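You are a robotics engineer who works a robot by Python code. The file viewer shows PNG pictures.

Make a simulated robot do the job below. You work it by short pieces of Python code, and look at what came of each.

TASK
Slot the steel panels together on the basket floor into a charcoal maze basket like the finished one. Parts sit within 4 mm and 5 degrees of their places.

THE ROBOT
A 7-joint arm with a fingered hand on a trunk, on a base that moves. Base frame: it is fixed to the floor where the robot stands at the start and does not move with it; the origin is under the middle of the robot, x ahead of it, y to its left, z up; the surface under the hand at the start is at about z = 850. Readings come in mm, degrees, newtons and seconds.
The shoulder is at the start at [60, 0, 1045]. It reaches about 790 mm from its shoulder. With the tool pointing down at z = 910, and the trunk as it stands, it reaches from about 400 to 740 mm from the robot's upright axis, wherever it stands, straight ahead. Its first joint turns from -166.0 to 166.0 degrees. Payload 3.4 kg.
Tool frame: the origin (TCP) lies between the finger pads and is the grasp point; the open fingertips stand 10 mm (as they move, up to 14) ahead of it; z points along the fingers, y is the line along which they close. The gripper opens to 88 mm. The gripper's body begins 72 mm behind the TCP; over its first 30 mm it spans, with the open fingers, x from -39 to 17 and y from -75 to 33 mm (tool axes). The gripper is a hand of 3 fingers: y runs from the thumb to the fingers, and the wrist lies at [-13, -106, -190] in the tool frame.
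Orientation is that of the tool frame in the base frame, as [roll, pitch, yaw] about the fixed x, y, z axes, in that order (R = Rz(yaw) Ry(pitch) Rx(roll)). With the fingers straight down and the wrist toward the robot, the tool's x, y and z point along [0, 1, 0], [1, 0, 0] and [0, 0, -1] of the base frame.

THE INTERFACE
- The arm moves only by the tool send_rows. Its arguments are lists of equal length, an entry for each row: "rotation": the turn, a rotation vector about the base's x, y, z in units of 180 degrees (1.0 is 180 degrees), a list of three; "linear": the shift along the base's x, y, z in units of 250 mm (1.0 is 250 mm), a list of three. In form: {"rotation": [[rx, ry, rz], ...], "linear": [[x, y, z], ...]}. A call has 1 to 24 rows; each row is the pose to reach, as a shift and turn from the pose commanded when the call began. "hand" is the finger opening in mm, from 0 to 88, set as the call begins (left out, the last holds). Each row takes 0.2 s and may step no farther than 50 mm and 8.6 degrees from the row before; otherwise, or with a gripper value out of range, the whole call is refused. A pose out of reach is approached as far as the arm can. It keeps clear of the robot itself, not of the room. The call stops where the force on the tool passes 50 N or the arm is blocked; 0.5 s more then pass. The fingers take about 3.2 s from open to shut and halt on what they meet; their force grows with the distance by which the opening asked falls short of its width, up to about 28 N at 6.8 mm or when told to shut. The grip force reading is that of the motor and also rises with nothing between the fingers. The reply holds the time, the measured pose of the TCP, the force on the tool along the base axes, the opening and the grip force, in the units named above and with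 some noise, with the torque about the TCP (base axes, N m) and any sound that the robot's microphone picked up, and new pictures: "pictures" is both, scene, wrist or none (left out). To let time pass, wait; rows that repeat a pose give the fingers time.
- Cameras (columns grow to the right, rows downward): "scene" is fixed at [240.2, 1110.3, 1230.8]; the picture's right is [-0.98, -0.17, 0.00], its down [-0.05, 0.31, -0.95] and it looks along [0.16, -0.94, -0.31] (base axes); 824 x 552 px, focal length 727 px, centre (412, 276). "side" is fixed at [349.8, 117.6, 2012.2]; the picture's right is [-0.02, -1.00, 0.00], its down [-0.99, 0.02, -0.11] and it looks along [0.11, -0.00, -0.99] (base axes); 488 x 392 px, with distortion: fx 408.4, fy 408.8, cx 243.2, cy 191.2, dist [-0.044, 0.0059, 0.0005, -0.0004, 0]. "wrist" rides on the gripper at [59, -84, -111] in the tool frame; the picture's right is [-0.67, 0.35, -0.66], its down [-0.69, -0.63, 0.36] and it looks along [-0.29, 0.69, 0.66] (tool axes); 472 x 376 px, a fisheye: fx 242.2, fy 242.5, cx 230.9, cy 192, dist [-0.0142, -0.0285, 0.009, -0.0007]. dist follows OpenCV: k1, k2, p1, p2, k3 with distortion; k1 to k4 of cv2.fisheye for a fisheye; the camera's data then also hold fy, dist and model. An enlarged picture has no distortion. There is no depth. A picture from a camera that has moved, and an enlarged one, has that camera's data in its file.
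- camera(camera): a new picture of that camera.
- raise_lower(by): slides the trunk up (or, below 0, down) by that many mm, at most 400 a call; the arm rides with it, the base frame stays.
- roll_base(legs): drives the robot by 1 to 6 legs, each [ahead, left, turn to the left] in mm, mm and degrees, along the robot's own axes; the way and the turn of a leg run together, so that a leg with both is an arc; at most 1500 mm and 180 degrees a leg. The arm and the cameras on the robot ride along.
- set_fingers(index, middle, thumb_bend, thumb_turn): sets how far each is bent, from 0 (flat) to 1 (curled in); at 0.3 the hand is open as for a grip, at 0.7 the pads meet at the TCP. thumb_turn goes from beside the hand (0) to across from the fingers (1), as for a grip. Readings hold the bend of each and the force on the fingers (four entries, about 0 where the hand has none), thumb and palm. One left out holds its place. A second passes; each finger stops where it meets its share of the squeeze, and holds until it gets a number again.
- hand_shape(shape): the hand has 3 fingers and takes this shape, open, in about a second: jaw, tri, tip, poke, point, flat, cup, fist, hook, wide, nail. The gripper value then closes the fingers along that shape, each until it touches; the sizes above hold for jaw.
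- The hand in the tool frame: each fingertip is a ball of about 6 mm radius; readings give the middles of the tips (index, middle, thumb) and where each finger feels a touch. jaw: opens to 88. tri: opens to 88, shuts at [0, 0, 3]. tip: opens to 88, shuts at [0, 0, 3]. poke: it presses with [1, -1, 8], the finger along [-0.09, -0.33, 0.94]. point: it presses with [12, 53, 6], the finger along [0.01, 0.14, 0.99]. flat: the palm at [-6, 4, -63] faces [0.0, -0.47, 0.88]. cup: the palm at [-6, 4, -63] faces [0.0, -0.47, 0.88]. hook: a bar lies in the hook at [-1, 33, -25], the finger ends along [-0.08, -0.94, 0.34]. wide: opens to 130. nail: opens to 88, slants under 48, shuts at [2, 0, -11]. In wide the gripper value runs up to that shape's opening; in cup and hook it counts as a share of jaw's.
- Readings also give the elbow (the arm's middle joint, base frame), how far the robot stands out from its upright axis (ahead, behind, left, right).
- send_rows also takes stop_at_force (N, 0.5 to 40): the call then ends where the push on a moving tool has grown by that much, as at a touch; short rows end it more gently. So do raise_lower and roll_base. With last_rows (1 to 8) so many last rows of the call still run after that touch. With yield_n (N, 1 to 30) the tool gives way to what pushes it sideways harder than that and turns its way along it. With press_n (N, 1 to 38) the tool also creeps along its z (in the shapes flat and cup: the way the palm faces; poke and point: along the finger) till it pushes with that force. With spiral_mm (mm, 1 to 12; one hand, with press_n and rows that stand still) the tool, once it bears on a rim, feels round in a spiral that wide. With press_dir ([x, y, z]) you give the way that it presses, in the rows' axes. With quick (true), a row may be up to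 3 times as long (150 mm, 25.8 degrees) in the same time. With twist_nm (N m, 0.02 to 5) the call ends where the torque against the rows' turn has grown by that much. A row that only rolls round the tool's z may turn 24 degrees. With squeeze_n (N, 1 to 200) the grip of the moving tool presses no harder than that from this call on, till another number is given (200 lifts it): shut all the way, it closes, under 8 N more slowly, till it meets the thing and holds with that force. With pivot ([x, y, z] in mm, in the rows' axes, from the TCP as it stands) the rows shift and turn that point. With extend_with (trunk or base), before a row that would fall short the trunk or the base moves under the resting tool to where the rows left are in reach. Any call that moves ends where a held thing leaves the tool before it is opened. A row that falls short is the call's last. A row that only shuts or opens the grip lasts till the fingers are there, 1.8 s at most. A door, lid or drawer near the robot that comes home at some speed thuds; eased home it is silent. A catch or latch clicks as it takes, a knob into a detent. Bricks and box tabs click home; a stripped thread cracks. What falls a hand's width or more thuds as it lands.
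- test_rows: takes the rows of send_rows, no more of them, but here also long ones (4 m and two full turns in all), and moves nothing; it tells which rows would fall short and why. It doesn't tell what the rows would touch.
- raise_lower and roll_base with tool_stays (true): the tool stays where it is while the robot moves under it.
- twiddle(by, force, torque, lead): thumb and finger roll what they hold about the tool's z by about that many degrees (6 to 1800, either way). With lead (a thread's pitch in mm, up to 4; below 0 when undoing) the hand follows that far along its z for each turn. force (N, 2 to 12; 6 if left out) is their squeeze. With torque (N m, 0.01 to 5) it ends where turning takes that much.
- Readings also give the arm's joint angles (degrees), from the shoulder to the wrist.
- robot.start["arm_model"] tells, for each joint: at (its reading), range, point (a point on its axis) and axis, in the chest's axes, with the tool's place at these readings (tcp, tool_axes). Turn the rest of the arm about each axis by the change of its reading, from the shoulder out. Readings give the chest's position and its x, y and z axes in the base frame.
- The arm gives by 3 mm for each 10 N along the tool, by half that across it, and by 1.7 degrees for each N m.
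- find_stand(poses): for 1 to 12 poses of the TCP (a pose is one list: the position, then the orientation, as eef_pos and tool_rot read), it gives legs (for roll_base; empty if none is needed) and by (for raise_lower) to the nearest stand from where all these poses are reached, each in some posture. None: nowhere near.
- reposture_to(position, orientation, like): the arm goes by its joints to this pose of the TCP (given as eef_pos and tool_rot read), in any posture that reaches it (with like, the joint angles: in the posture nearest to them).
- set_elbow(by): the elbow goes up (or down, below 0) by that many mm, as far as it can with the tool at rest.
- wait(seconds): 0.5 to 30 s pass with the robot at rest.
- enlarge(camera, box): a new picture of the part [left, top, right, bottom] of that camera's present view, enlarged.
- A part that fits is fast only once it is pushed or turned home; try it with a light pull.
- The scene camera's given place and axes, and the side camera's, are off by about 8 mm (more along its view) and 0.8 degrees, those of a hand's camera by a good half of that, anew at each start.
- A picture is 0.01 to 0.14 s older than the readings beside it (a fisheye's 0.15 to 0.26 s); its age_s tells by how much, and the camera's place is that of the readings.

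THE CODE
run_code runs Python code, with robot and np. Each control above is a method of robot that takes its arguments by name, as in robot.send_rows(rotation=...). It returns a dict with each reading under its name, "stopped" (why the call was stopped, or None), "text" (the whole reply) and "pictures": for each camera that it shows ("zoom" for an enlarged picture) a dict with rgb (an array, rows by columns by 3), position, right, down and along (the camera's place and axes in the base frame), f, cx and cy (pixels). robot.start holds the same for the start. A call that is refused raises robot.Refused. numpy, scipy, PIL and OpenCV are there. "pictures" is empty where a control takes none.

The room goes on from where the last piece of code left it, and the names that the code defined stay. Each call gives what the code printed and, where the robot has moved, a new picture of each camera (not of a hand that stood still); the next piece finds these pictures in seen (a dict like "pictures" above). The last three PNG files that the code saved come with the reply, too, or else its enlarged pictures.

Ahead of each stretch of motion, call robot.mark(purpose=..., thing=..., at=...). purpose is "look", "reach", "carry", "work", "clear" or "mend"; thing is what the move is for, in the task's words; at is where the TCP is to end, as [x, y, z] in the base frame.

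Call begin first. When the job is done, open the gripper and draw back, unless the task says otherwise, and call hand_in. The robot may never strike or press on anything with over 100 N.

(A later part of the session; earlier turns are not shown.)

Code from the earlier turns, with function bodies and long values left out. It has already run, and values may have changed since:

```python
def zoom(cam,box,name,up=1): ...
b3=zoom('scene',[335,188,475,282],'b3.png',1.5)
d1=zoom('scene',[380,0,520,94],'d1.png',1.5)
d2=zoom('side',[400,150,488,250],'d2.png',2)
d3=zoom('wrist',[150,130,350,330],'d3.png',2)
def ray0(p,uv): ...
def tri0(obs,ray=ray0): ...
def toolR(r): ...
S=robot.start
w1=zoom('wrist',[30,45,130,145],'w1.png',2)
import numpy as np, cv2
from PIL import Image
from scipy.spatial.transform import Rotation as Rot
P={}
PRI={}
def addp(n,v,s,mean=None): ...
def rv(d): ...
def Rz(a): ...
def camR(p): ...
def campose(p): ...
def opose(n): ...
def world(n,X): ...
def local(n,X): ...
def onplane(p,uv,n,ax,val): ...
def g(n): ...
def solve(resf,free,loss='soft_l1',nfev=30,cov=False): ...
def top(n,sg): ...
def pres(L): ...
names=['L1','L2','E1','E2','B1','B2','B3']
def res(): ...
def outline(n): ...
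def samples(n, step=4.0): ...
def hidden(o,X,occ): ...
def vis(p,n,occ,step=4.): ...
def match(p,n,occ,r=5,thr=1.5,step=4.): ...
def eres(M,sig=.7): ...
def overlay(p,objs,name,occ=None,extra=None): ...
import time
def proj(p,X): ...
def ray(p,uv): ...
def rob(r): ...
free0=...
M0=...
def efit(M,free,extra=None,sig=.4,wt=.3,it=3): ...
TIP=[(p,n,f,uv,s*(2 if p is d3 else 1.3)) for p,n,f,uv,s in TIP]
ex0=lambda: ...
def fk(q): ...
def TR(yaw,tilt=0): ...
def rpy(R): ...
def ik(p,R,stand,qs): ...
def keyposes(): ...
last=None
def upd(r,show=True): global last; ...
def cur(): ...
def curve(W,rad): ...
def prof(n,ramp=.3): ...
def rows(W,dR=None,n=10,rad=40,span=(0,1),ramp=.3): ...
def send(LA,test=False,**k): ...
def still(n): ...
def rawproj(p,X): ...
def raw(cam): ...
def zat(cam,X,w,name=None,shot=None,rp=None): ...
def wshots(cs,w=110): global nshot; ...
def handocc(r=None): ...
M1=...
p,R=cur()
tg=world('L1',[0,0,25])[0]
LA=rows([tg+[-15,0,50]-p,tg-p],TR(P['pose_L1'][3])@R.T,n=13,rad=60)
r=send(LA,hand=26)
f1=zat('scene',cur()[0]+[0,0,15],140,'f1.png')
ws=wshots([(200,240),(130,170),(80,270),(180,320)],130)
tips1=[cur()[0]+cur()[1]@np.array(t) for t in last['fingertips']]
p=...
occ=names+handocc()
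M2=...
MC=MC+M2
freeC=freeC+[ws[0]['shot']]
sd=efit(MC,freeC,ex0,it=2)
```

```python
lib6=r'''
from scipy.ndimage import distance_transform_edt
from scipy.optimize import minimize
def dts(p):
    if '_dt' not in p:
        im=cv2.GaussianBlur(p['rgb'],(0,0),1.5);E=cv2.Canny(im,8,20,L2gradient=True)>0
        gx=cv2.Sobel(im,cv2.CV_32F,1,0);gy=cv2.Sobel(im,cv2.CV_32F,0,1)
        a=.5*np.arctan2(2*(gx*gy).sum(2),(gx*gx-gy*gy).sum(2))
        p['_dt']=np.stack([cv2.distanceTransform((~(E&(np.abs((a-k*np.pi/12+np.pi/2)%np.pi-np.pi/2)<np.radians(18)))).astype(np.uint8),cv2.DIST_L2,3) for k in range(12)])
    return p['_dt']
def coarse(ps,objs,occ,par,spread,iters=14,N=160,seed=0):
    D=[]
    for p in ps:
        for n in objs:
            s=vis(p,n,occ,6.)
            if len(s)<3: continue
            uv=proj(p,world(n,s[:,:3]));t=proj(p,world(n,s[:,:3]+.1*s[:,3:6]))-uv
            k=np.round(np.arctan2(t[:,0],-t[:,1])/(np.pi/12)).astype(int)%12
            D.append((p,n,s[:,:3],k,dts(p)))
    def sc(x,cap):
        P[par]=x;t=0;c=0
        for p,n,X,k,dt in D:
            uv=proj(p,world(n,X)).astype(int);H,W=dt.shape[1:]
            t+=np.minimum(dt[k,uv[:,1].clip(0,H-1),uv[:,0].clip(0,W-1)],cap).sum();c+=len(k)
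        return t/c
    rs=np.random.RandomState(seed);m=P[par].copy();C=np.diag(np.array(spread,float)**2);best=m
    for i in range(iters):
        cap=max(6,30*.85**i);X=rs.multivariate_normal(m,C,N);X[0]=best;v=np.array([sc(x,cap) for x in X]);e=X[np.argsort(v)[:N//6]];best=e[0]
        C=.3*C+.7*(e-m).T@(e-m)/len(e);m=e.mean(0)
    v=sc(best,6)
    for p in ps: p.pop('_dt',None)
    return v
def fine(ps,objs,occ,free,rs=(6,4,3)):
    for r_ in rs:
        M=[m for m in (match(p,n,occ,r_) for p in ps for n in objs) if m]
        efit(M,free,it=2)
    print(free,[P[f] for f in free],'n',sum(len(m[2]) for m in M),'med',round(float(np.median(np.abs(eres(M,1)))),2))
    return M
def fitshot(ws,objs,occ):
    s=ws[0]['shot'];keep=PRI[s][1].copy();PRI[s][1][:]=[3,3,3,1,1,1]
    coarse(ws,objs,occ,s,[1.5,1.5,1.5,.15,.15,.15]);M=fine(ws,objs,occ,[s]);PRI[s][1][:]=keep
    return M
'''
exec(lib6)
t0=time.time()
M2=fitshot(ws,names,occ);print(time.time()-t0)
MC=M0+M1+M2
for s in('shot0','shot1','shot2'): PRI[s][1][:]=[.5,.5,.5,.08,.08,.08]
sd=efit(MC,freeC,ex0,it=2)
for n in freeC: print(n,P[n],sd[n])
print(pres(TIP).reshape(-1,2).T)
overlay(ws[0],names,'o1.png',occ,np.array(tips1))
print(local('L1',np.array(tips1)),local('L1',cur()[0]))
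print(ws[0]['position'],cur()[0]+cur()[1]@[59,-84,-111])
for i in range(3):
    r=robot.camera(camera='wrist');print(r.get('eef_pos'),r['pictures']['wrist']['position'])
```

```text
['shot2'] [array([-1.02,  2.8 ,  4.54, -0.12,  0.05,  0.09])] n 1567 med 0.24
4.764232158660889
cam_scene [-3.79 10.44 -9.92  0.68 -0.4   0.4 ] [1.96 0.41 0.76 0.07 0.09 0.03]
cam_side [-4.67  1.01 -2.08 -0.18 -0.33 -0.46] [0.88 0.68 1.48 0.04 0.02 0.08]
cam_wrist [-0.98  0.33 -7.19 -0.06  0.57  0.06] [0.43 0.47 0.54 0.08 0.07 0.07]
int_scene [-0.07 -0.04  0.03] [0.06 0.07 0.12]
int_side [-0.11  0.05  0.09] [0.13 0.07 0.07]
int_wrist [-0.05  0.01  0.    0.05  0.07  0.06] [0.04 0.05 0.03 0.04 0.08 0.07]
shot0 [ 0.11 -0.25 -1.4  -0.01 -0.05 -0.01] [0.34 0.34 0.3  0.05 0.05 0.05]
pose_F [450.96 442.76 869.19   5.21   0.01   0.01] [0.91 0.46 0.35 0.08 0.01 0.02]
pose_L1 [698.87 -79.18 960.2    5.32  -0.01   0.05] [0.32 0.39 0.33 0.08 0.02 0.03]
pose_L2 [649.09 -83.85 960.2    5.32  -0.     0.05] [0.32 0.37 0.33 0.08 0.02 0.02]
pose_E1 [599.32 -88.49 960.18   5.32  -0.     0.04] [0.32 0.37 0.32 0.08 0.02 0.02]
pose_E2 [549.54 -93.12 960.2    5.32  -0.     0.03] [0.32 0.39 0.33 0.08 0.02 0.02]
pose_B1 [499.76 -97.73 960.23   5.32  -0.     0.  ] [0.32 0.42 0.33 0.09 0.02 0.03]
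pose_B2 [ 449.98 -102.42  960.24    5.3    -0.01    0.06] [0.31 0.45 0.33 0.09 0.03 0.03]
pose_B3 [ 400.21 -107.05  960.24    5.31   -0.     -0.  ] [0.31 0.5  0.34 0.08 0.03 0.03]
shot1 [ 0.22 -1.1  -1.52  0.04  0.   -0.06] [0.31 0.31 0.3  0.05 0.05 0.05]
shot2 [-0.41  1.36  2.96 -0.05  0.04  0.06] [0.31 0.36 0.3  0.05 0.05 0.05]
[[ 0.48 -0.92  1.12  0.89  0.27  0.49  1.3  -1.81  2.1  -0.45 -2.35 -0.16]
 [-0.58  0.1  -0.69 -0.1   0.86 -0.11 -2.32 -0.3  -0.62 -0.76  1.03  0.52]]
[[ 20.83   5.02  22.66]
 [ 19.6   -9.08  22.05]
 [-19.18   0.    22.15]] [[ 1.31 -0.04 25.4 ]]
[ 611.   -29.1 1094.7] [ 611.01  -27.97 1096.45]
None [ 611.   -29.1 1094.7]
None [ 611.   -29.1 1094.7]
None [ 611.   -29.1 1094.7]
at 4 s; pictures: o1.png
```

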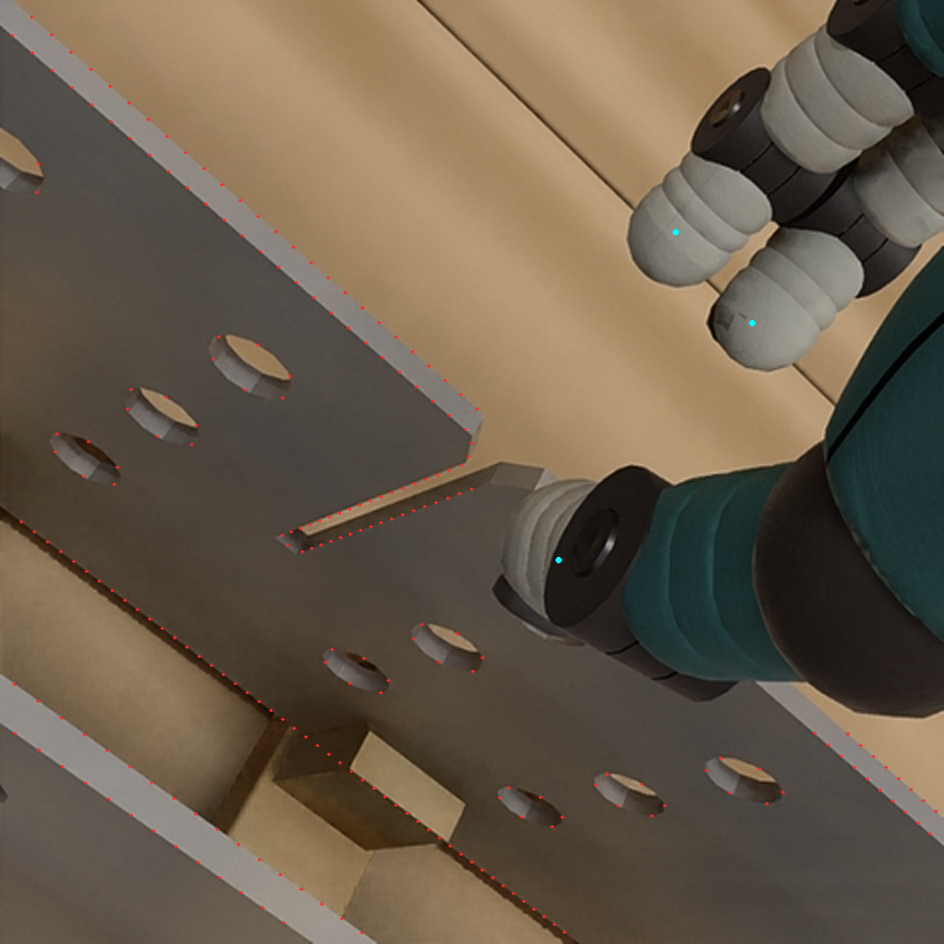

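```python
r=robot.camera(camera='wrist');print(r['text'],r['pictures']['wrist']['age_s'])
ws_b=wshots([(200,240),(130,170),(80,270),(180,320)],130)
M2b=fitshot(ws_b,names,occ)
print(ws_b[0]['position'],campose(ws_b[0])[0],campose(ws[0])[0])
f1b=zat('scene',cur()[0]+[0,0,15],140)
overlay(f1b,names,'o1.png',occ,np.array(tips1))
print(send(still(1),test=True)['text'],np.array(tips1))
print(camR(ws_b[0]).T@cur()[1]);print(camR(w1).T@toolR(S))
print(Rot.from_matrix((camR(ws_b[0]).T@cur()[1]).T@(camR(w1).T@toolR(S))).as_rotvec(degrees=True))
```

```text
taken 0.206
['shot3'] [array([-0.41,  1.37,  2.96, -0.05,  0.04,  0.06])] n 1568 med 0.21
[ 611.   -29.1 1094.7] [ 604.85  -25.75 1101.65] [ 604.85  -25.77 1101.64]
every row is in reach
fingertips at the last pose, as now bent (base frame): [[720.0, -74.0, 983.0], [720.0, -88.0, 983.0], [681.0, -83.0, 983.0]] [[719.16 -72.25 982.83]
 [719.25 -86.4  982.23]
 [679.79 -80.96 982.36]]
[[-0.67  0.35 -0.65]
 [-0.68 -0.63  0.37]
 [-0.29  0.69  0.66]]
[[-0.67  0.35 -0.66]
 [-0.69 -0.63  0.37]
 [-0.28  0.69  0.66]]
[-0.04  0.05  0.2 ]
at 4 s; pictures: scene, wrist, side, o1.png
```

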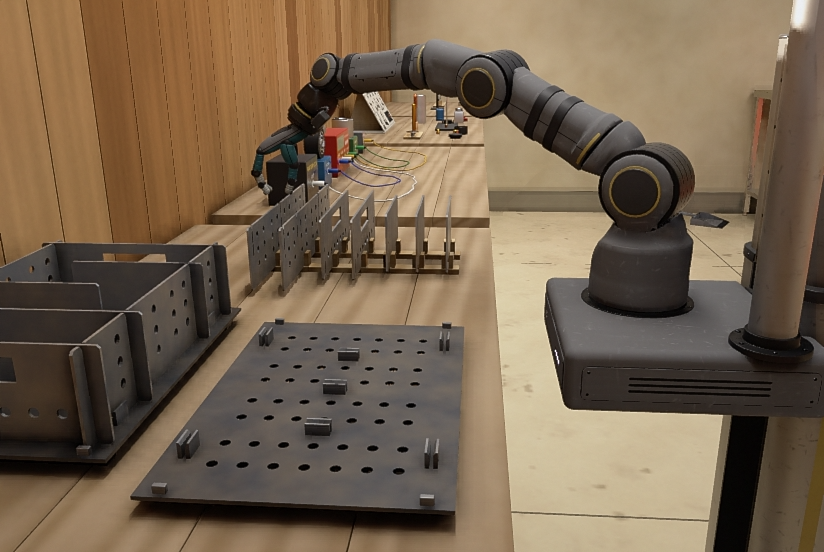

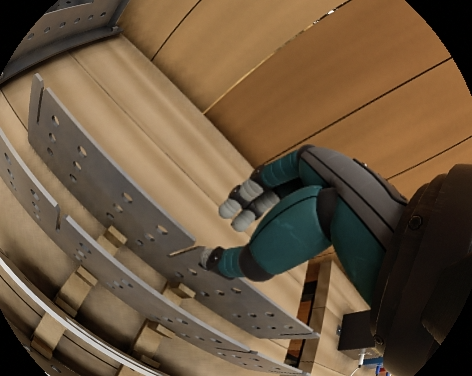

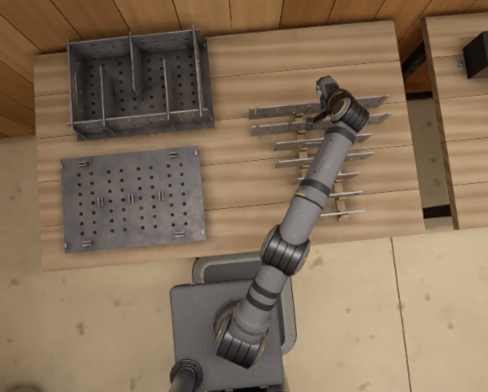

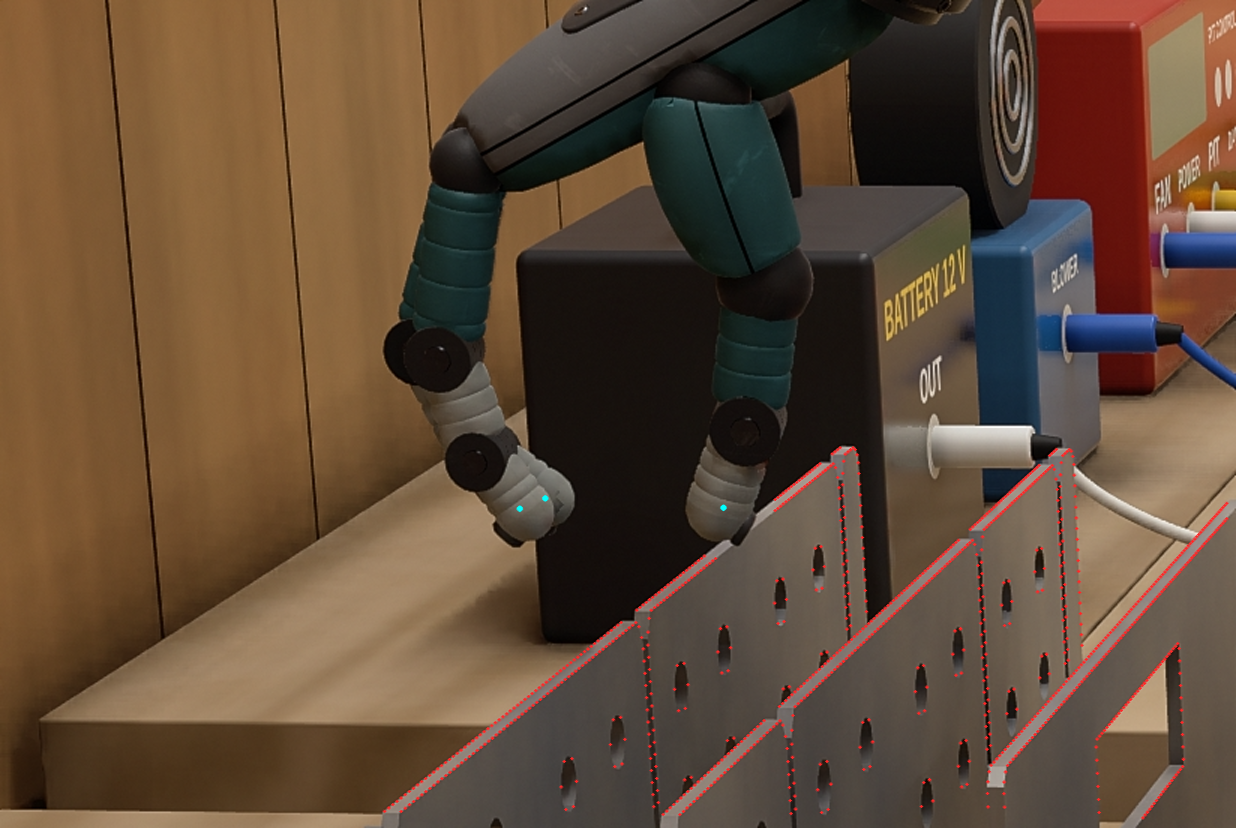

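```python
Rhe0=toolR(S).T@camR(w1)
addp('he',[59,-84,-111,0,0,0],[5,5,5,.6,.6,.6])
def tcp(p):
    o,R=campose(p);h=P['he'];Rt=R@(Rhe0@rv(h[3:])).T
    return o-Rt@h[:3],Rt
SH=[(w1,S),(M1[0][0],dict(eef_pos=[503.2,-74.5,1183.7],tool_rot=[179.8,.1,95.2])),(ws[0],last)]
def tipfn(p,t):
    def f():
        o,R=tcp(p);return o+R@np.array(t)
    return f
TIP=[(p,None,tipfn(w1,S['fingertips'][i]),uv,s) for p,i,uv,s in [(d1,2,(762,608),3),(d1,0,(293,612),3),(d2,2,(395,505),5),(d2,0,(357,133),5),(d3,0,(407,237),4),(d3,1,(448,286),4),(d3,2,(194,747),8)]]
TIP+=[(p,None,tipfn(ws[0],last['fingertips'][i]),uv,s) for p,i,uv,s in [(f1,0,(520,508),3),(f1,2,(712,508),3),(ws[0],0,(678,236),5),(ws[0],1,(764,318),5),(ws[0],2,(560,556),8)]]
def shres():
    o=[]
    for p,r in SH:
        a,R=tcp(p);o+=[(a-r['eef_pos'])/.8,Rot.from_matrix(R@toolR(r).T).as_rotvec(degrees=True)/.1]
    return np.concatenate(o)
for s in('shot0','shot1','shot2'): PRI[s][1][:]=[1.5,1.5,1.5,.12,.12,.12]
ex1=lambda:np.r_[ex0(),shres()]
freeC=freeC+['he']
sd=efit(MC,freeC,ex1,it=2)
for n in freeC: print(n,P[n],sd[n])
print(pres(TIP).reshape(-1,2).T);print(shres().reshape(-1,6))
print(tcp(ws[0])[0],rpy(tcp(ws[0])[1]),local('L1',tcp(ws[0])[0]))
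```

```text
cam_scene [-3.5   9.97 -9.84  0.65 -0.43  0.41] [2.77 0.59 0.85 0.07 0.12 0.04]
cam_side [-4.74  1.38 -2.44 -0.16 -0.33 -0.46] [1.01 0.85 1.54 0.04 0.02 0.12]
cam_wrist [-0.69  0.25 -7.4  -0.05  0.57  0.06] [0.98 0.99 1.04 0.11 0.09 0.1 ]
int_scene [-0.09 -0.07  0.08] [0.06 0.07 0.12]
int_side [-0.12  0.04  0.09] [0.13 0.07 0.07]
int_wrist [-0.05  0.01  0.01  0.04  0.09  0.08] [0.04 0.05 0.03 0.04 0.08 0.07]
shot0 [-0.07 -0.19 -1.34 -0.01 -0.06 -0.01] [0.88 0.88 0.85 0.07 0.07 0.07]
pose_F [450.84 442.8  869.7    5.22   0.01   0.  ] [1.31 0.61 0.55 0.12 0.01 0.02]
pose_L1 [698.81 -79.13 960.71   5.33  -0.     0.04] [0.54 0.64 0.54 0.12 0.02 0.03]
pose_L2 [649.03 -83.8  960.71   5.33   0.     0.03] [0.54 0.6  0.54 0.12 0.02 0.02]
pose_E1 [599.26 -88.44 960.68   5.32  -0.     0.02] [0.54 0.57 0.54 0.12 0.02 0.02]
pose_E2 [549.47 -93.08 960.68   5.32  -0.     0.02] [0.53 0.56 0.54 0.12 0.02 0.02]
pose_B1 [499.69 -97.7  960.73   5.32  -0.    -0.02] [0.53 0.58 0.54 0.12 0.02 0.03]
pose_B2 [ 449.91 -102.38  960.73    5.31   -0.01    0.04] [0.53 0.61 0.54 0.12 0.03 0.03]
pose_B3 [ 400.15 -107.02  960.74    5.32   -0.     -0.02] [0.53 0.66 0.54 0.12 0.03 0.03]
shot1 [ 0.02 -1.08 -1.44  0.03 -0.01 -0.06] [0.86 0.85 0.85 0.07 0.07 0.07]
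shot2 [-0.52  1.46  3.11 -0.05  0.04  0.05] [0.86 0.9  0.85 0.07 0.07 0.07]
he [  61.21  -89.36 -115.03   -0.1     0.62    0.16] [0.44 0.33 0.33 0.11 0.08 0.1 ]
[[ 0.4  -1.49  0.54  0.2  -0.7  -0.23  0.89 -1.01  2.93 -0.08 -1.86 -0.02]
 [ 0.84  1.68 -0.78 -0.07  1.56 -0.44 -3.22 -2.02 -2.38 -1.04  0.9   0.67]]
[[ 0.02  0.66 -0.66 -0.38 -0.36  1.02]
 [ 1.15 -1.56 -1.39  0.54 -0.38 -0.92]
 [-0.99  0.52  2.08 -0.28  0.24 -0.26]]
[699.41 -78.68 987.26] [179.92688689637993, 0.025525917832448054, 95.17363318408628] [[ 0.62  0.38 26.55]]
at 4 s; pictures: none, as the robot has not moved
```

```python
p,R=tcp(ws[0]);tg=world('L1',[0.4,0,-22])[0]
send(rows([tg-p],TR(P['pose_L1'][3])@R.T,n=5))
r=send(still(2),hand=0)
print(r['text'])
f1=zat('scene',cur()[0]+[0,0,0],140,'f1.png')
ws=wshots([(200,240),(120,140),(80,270),(330,310)],130)
Image.fromarray(ws[0]['rgb']).save('f2.png')
```

```text
t 6.1 pos [701.5, -81.9, 936.0] rot [-179.7, 0.0, 95.6] F [-0.4, 0.2, -0.6] M [-0.02, 0.02, 0.03] w 24.6 0.0 ff [0.0, 0.0, 0.1, 0.0, 0.1, 0.0] stop None q [29.0, 56.4, -4.8, 46.3, 29.8, 48.3, -45.2] []
t 8.7 pos [701.3, -82.0, 935.8] rot [-179.7, 0.1, 95.6] F [0.1, 0.4, -0.6] M [-0.01, -0.06, -0.02] w 0.3 28.2 ff [15.8, 9.3, 0.0, 0.1, 26.0, 0.1] stop None q [29.0, 56.2, -4.7, 46.6, 29.8, 48.2, -45.4] ['touch: [[4.9, 0.8, 3.7], [-8.7, 1.3, 3.4], [0.2, -2.9, 2.3]]']
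time_s: 8.7
eef_pos: [701.3, -82.0, 935.8]
tool_rot: [-179.7, 0.1, 95.6]
force: [0.1, 0.4, -0.6]
mean force: [0.17, 0.1, 0.12]
wrist_torque: [-0.01, -0.06, -0.02]
gripper_width: 0.3
grasp_force: 28.2
shape: jaw
bend: [0.71, 0.71, 0.7, 1.0]
finger forces: [15.8, 9.3, 0.0, 0.1, 26.0, 0.1]
fingertips: [[5.3, 4.3, 3.1], [-9.5, 4.1, 2.5], [0.8, -5.3, 2.2]]
touch: [[4.9, 0.8, 3.7], [-8.7, 1.3, 3.4], [0.2, -2.9, 2.3]]
joint angles: [29.0, 56.2, -4.7, 46.6, 29.8, 48.2, -45.4]
elbow: [321.6, 37.5, 1162.9]
joints allow a turn about the tool's z of: [80.0, -10.0]
trunk travel left (down, up): [-518.0, 72.0]
robot x, y, heading: [47.4, 131.2, 5.1]
stands out: [672.0, 280.0, 281.0, 335.0]
chest position: [47.5, 128.7, 1045.6]
chest axes: [[0.996, 0.0896, -0.0004], [-0.0896, 0.996, 0.0001], [0.0004, 0.0, 1.0]]
at 9 s; pictures: scene, wrist, side, f1.png, f2.png
```

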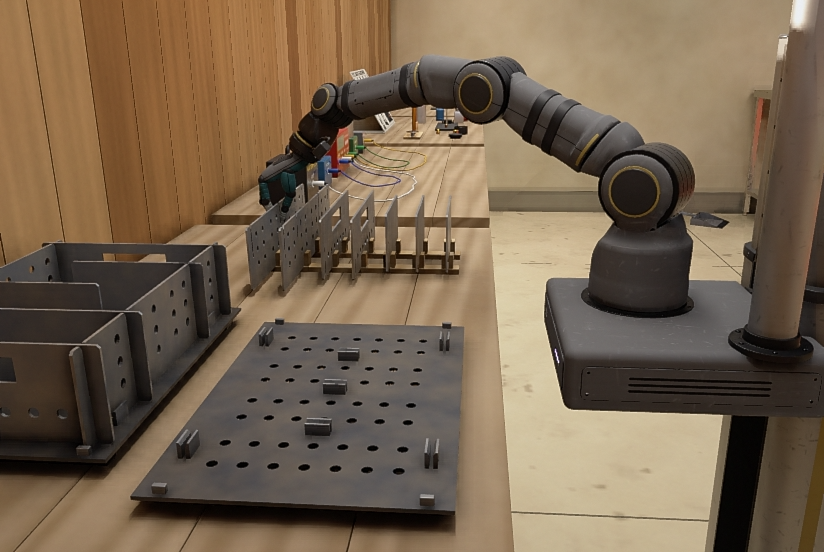

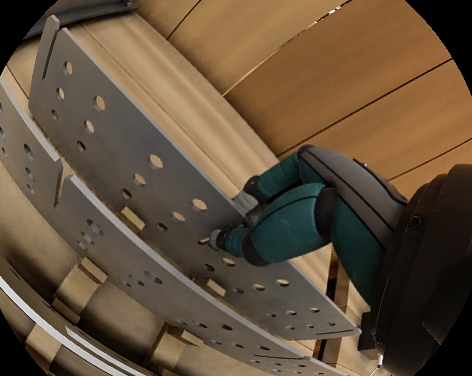

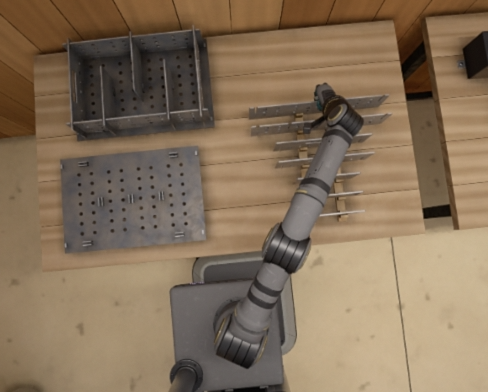

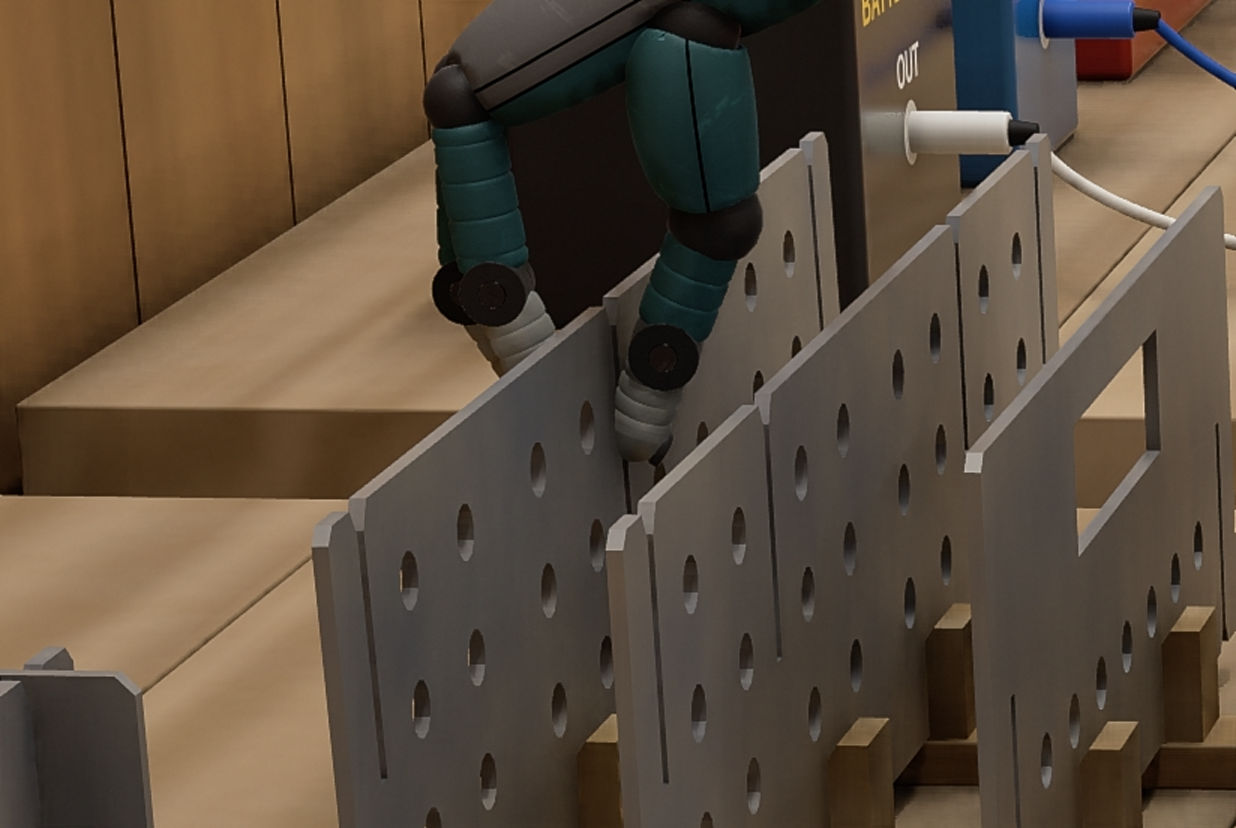

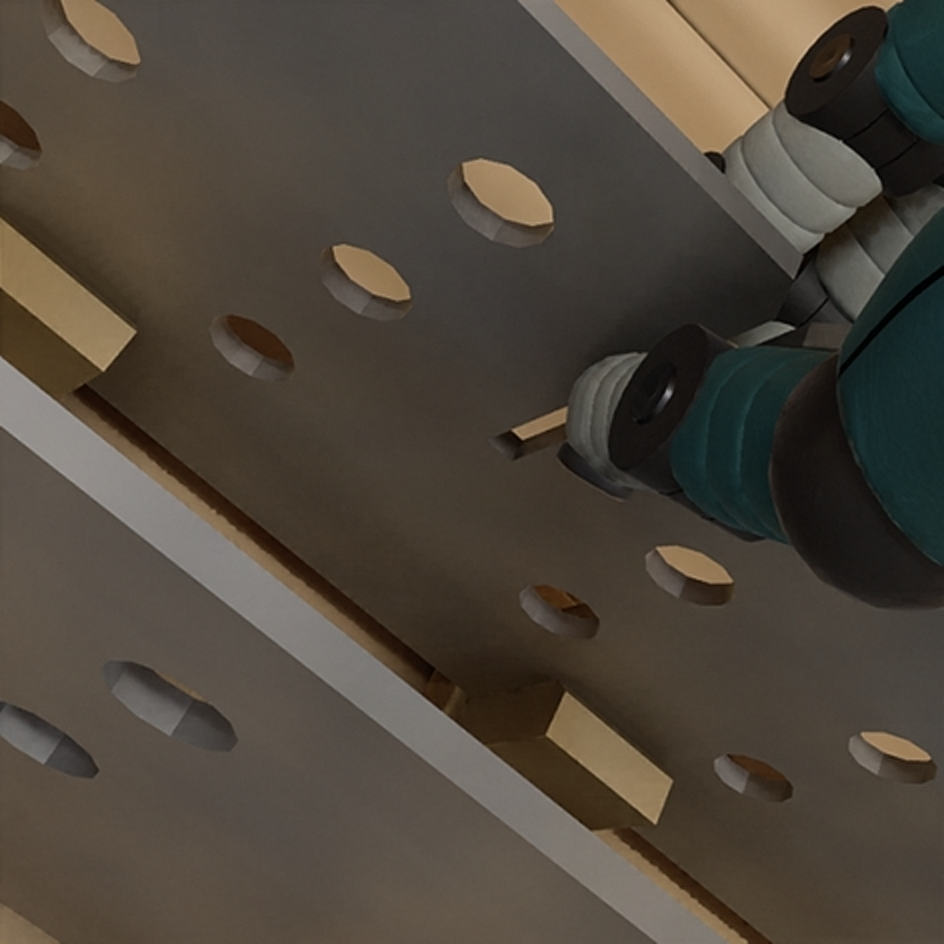

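```python
RACK={n:P['pose_'+n].copy() for n in names}
occ=names+handocc()
M3=fitshot(ws,names[1:],occ)
print(tcp(ws[0])[0],rpy(tcp(ws[0])[1]),local('L1',tcp(ws[0])[0]))
def newobj(n,pose):
    addp('pose_'+n,pose,[20,20,20,10,10,10]);return n
h=newobj('L1a',P['pose_L1']);occ=names[1:]+handocc()
coarse(ws+[f1],[h],occ,'pose_'+h,[1,.5,.5,.3,.2,.6]);fine(ws+[f1],[h],occ,['pose_'+h])
print(local(h,tcp(ws[0])[0]))
overlay(ws[0],[h,'L2'],'o1.png',occ)
```

```text
['shot4'] [array([ 0.17,  1.86, -0.14,  0.  , -0.04, -0.04])] n 618 med 0.19
[701.5  -80.63 934.5 ] [-179.75529637417918, 0.07381872933457505, 95.63107952626385] [[  2.55  -1.75 -26.21]]
['pose_L1a'] [array([700.98, -78.95, 960.83,   5.36,   0.04,   1.33])] n 678 med 0.43
[[  0.97  -1.74 -26.31]]
at 9 s; pictures: o1.png
```

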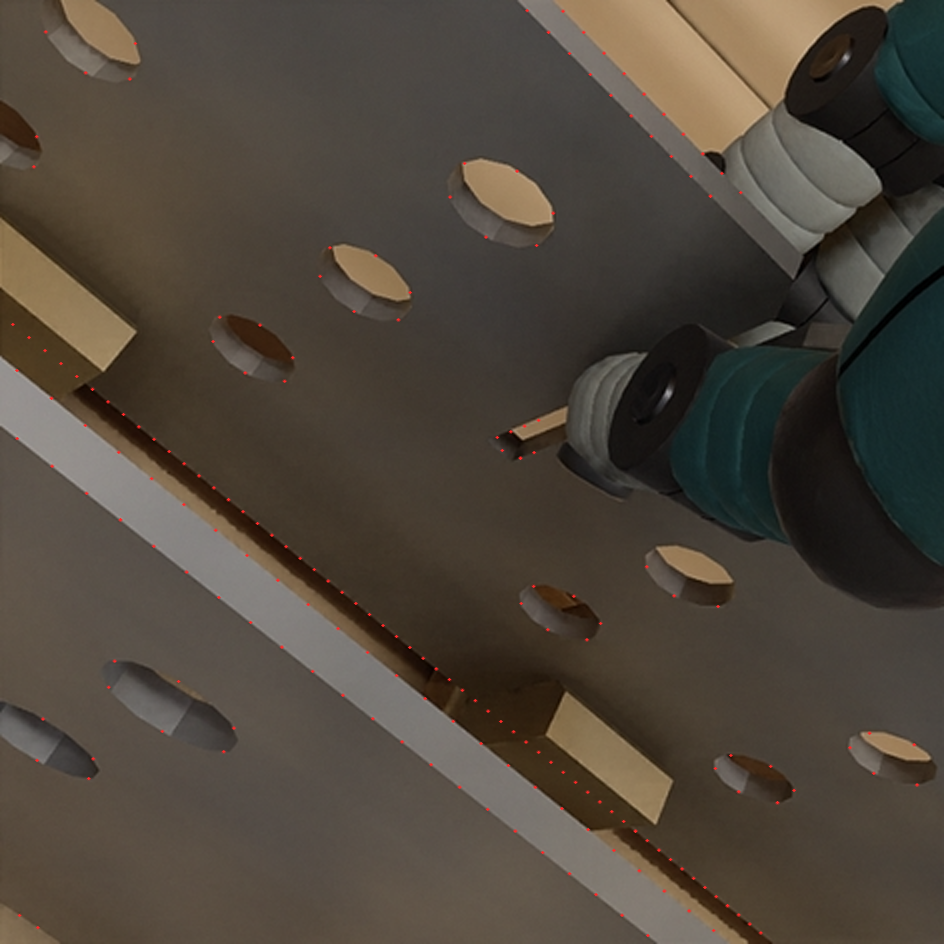

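```python
print('post top',onplane(b3,(1012,592),'B3',1,57))
SH=SH[:2]+[(ws[0],last)]
PRI['shot2'][1][:]=[5,5,5,.5,.5,.5];PRI['shot4'][1][:]=[1.5,1.5,1.5,.12,.12,.12]
TIP=[t for t in TIP if t[0] is not f1]
MC=MC+M3;freeC=freeC+['shot4']
sd=efit(MC,freeC,ex1,it=2)
for n in ('cam_wrist','he','pose_F','pose_L1','shot0','shot1','shot2','shot4'): print(n,P[n],sd[n])
print(shres().reshape(-1,6))
def hold(LA,k=2): return np.r_[LA[0],[LA[0][-1]]*k],np.r_[LA[1],[LA[1][-1]]*k]
robot.mark(purpose='carry',thing='far long side panel',at=world('F',[112,0,74])[0].tolist())
r=send(hold(rows([[0,0,48]],n=6),1))
print(r['fingertips'],r.get('touch'))
f1=zat('scene',cur()[0]+[0,0,-10],160,'f1.png')
ws=wshots([(200,240),(120,140),(80,270),(330,310)],130)
```

```text
post top [ -4.07  57.   -75.29]
cam_wrist [-0.7   0.37 -7.36 -0.06  0.6   0.13] [0.97 0.98 1.03 0.11 0.09 0.1 ]
he [  61.21  -89.35 -114.91   -0.08    0.63    0.2 ] [0.44 0.33 0.33 0.1  0.08 0.1 ]
pose_F [451.02 442.53 870.69   5.17   0.01   0.  ] [1.3  0.61 0.55 0.12 0.01 0.02]
pose_L1 [698.54 -79.6  961.71   5.28  -0.     0.03] [0.54 0.64 0.54 0.12 0.02 0.03]
shot0 [-0.34 -0.26 -0.43 -0.03 -0.03  0.01] [0.87 0.88 0.84 0.07 0.07 0.07]
shot1 [-0.15 -1.19 -0.51  0.02  0.02 -0.04] [0.85 0.84 0.84 0.07 0.07 0.07]
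shot2 [-0.72  1.17  4.13 -0.07  0.06  0.08] [0.85 0.89 0.84 0.07 0.07 0.07]
shot4 [-0.04  1.56  0.89 -0.01 -0.03 -0.01] [0.85 0.89 0.84 0.07 0.07 0.07]
[[-0.49  0.39  0.5  -0.54 -0.06  0.81]
 [ 0.78 -1.9  -0.21  0.33 -0.12 -1.14]
 [-0.12  1.14 -0.29  0.13 -0.33  0.13]]
t 10.6 pos [702.8, -82.1, 986.0] rot [-179.6, 0.0, 95.6] F [-0.9, -0.5, -7.4] M [-0.01, -0.01, 0.01] w 0.3 28.4 ff [15.5, 9.3, 0.0, 0.0, 25.6, 0.0] stop None q [28.7, 55.3, -6.1, 39.0, 28.0, 56.1, -40.8] ['touch: [[4.8, 0.4, 1.9], [-9.0, 1.5, 2.6], [0.2, -0.8, 1.5]]']
[[5.3, 4.3, 3.1], [-9.5, 4.1, 2.5], [0.8, -5.3, 2.2]] [[4.8, 0.4, 1.9], [-9.0, 1.5, 2.6], [0.2, -0.8, 1.5]]
at 11 s; pictures: scene, wrist, side, f1.png
```

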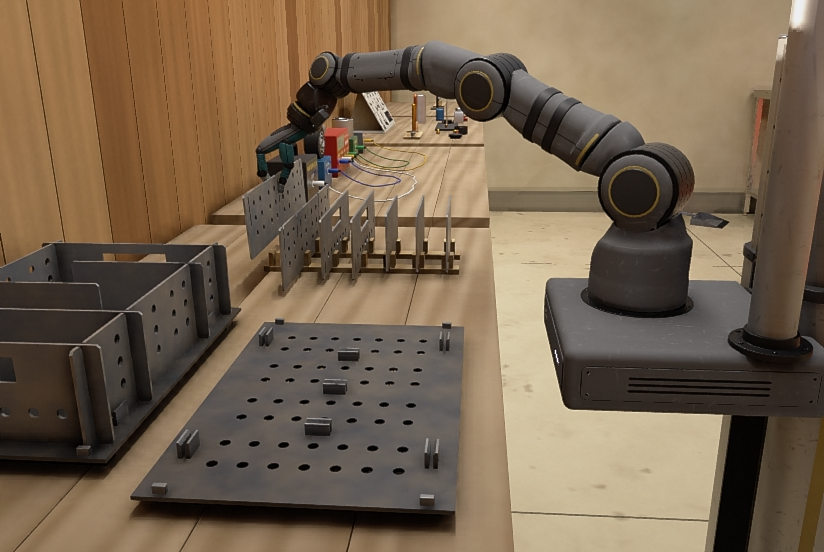

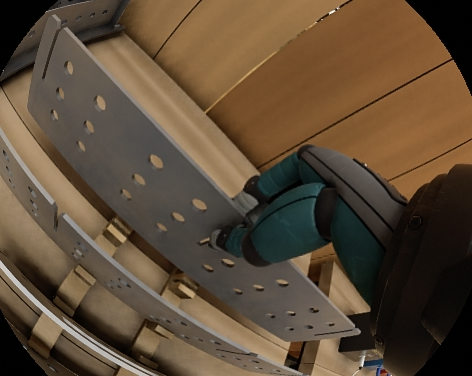

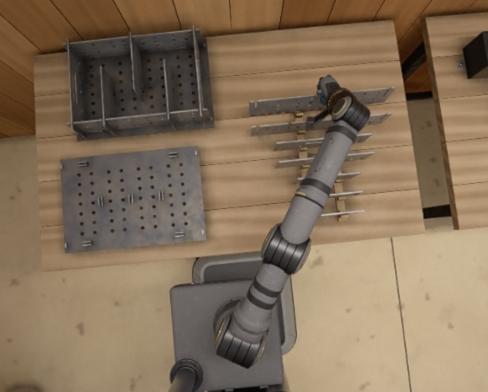

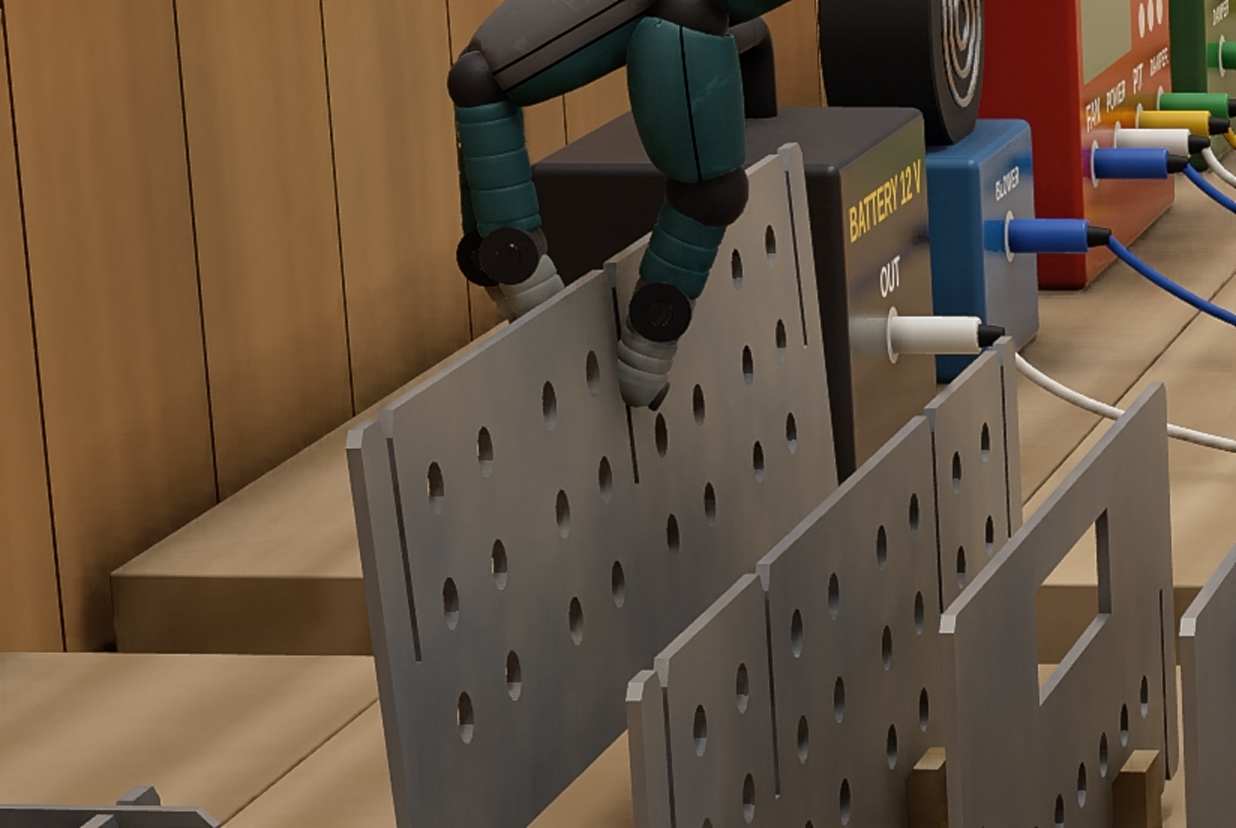

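```python
def pose_from(o,R):
    yaw=np.degrees(np.arctan2(-R[0,1],R[1,1]))
    for i in range(3):
        w=Rot.from_matrix(Rz(yaw).T@R).as_rotvec(degrees=True);yaw+=w[2]
    return np.r_[o,yaw,w[0],w[1]]
def inhand(h,p):
    o,R=tcp(p);a,B=opose(h);return R.T@(a-o),R.T@B
cnt=0
def measure(kind,G,ws,others,static,sp=[1,1,1,.5,.5,1]):
    global cnt,occ
    cnt+=1;o,R=tcp(ws[0]);h=newobj(kind+'_%d'%cnt,pose_from(o+R@G[0],R@G[1]))
    occ=[s for s in static if s!='F']+[h]+handocc()
    Ms=fitshot(ws,static,occ)
    o,R=tcp(ws[0]);newobj(h,pose_from(o+R@G[0],R@G[1]))
    coarse(ws+others,[h],occ,'pose_'+h,sp);fine(ws+others,[h],occ,['pose_'+h])
    print('tcp',o,np.array(rpy(R)),'vs reading',o-cur()[0],'tcp in panel',local(h,o)[0])
    return h,inhand(h,ws[0]),Ms
G=inhand('L1a',M3[0][0]);print(G[0],Rot.from_matrix(TR(0)@G[1]).as_rotvec(degrees=True))
h,G,Ms=measure('L1',G,ws,[f1],names[1:])
print(G[0],Rot.from_matrix(TR(0)@G[1]).as_rotvec(degrees=True))
def goal(G,u,v,z,a):
    Rp=Rz(P['pose_F'][3]+a);Rt=Rp@G[1].T
    return world('F',[u,v,z])[0]-Rt@G[0],Rt
p,R=tcp(ws[0]);tg,Rt=goal(G,112,0,100+16+14,0)
RF=Rz(P['pose_F'][3])
W=[RF@[0,25,75],RF@[-75,130,85],np.r_[tg[:2]-p[:2],85]+RF@[-3,-15,0],tg-p]
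LA=hold(rows(W,Rt@R.T,n=22,rad=[(30,30),(50,80),(80,60)],span=(.15,.85),ramp=.35),2)
print(np.c_[local('F',p+LA[0]),LA[1]])
print(send(LA,test=True)['text'])
```

```text
[  2.11  -0.13 -25.26] [ 0.14  1.07 -0.25]
['shot5'] [array([-0.08,  0.63, -0.02,  0.12,  0.1 ,  0.01])] n 780 med 0.17
['pose_L1_1'] [array([ 701.02,  -78.95, 1011.67,    5.39,    0.51,    2.62])] n 748 med 0.7
tcp [701.19 -80.26 985.52] [-179.61    0.05   95.6 ] vs reading [-1.61  1.84 -0.48] tcp in panel [  1.24  -1.56 -26.11]
[  1.3   -0.22 -26.16] [ 0.57  2.23 -0.21]
[[ 202.03 -541.88  118.88   -0.     -0.     -0.  ]
 [ 202.03 -537.99  130.54   -0.     -0.     -0.  ]
 [ 202.03 -531.68  149.45   -0.     -0.     -0.  ]
 [ 200.92 -521.91  174.2    -0.     -0.03   -0.  ]
 [ 188.2  -498.93  191.42   -0.01   -0.12   -0.01]
 [ 166.96 -469.08  194.59   -0.03   -0.27   -0.02]
 [ 145.48 -436.    197.43   -0.05   -0.45   -0.04]
 [ 131.98 -397.63  199.11   -0.07   -0.66   -0.05]
 [ 125.35 -357.39  199.8    -0.09   -0.88   -0.07]
 [ 122.94 -316.64  199.89   -0.11   -1.11   -0.09]
 [ 121.22 -275.85  199.88   -0.13   -1.33   -0.11]
 [ 119.49 -235.06  199.88   -0.16   -1.55   -0.13]
 [ 117.77 -194.27  199.87   -0.18   -1.77   -0.15]
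 [ 116.04 -153.48  199.86   -0.2    -1.99   -0.16]
 [ 114.31 -112.73  199.85   -0.22   -2.21   -0.18]
 [ 112.7   -73.22  198.38   -0.24   -2.39   -0.2 ]
 [ 111.63  -38.32  187.53   -0.26   -2.53   -0.21]
 [ 111.52  -15.52  165.05   -0.27   -2.62   -0.22]
 [ 112.12   -7.17  139.82   -0.27   -2.66   -0.22]
 [ 112.74   -4.1   120.14   -0.27   -2.66   -0.22]
 [ 113.12   -2.2   107.99   -0.27   -2.66   -0.22]
 [ 113.25   -1.56  103.89   -0.27   -2.66   -0.22]
 [ 113.25   -1.56  103.89   -0.27   -2.66   -0.22]
 [ 113.25   -1.56  103.89   -0.27   -2.66   -0.22]]
every row is in reach
fingertips at the last pose, as now bent (base frame): [[568.0, 455.0, 972.0], [569.0, 442.0, 972.0], [559.0, 451.0, 972.0]]
at 11 s; pictures: scene, wrist, side
```

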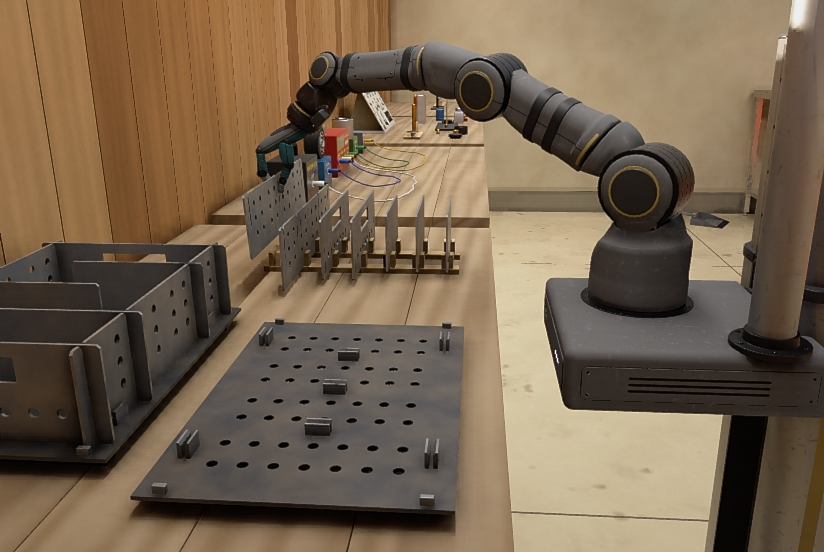

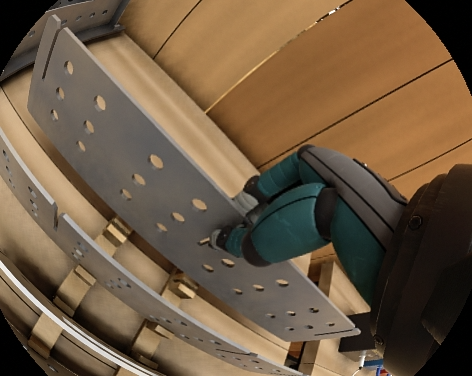

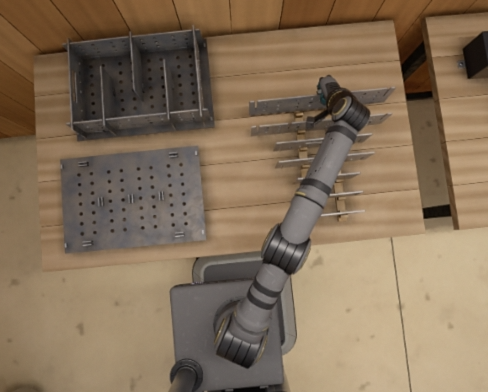

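```python
r=send(LA)
print(tg,r['fingertips'],r['chest position'])
f1=zat('scene',world('F',[112,140,60])[0],240,'f1.png')
f2=zat('scene',world('F',[112,-120,60])[0],200)
f3=zat('side',world('F',[112,130,100])[0],90);f4=zat('side',world('F',[112,-130,100])[0],90)
ws=wshots([(200,240),(90,110),(60,220),(130,310),(280,320)],130)
h,G,Ms=measure('L1',G,ws,[f1,f2,f3,f4],['F'],[1,1.5,1,.5,1,1])
print(G[0],Rot.from_matrix(TR(0)@G[1]).as_rotvec(degrees=True))
print(local('F',world(h,[[0,190,-100],[0,129,-100],[0,-129,-100],[0,-190,-100],[0,0,0]])))
overlay(f1,[h,'F'],'f1.png',occ);overlay(ws[2],[h,'F'],'o1.png',occ)
```

```text
t 16.1 pos [564.9, 450.7, 976.1] rot [177.5, 0.4, 95.3] F [-1.1, 0.5, -9.0] M [0.02, -0.05, 0.01] w 0.3 28.1 ff [15.1, 10.2, 0.1, 0.1, 26.6, 0.0] stop None q [-37.7, 28.8, -3.3, 85.2, -34.5, 37.5, 57.5] ['touch: [[5.6, 1.5, 1.8], [-10.1, 0.8, 2.6], [-0.8, -1.6, 2.7]]']
[563.95 451.16 974.57] [[5.3, 4.3, 3.1], [-9.5, 4.5, 3.4], [0.2, -4.9, 1.4]] [47.6, 128.9, 1044.8]
['shot6'] [array([ 1.11,  1.05, -0.33, -0.08,  0.02,  0.03])] n 310 med 0.24
['pose_L1_2'] [array([ 564.4 ,  453.8 , 1001.41,    4.04,   -1.22,    0.7 ])] n 1475 med 0.48
tcp [565.38 452.61 975.54] [177.49   0.42  95.31] vs reading [ 0.48  1.91 -0.56] tcp in panel [  1.21  -0.7  -25.88]
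[  1.08   0.27 -25.89] [-0.82  3.23 -1.25]
[[ 116.4   188.81   26.67]
 [ 115.2   127.84   27.98]
 [ 110.14 -130.05   33.54]
 [ 108.94 -191.03   34.85]
 [ 113.93    1.02  130.73]]
at 16 s; pictures: scene, wrist, side, f1.png, o1.png
```

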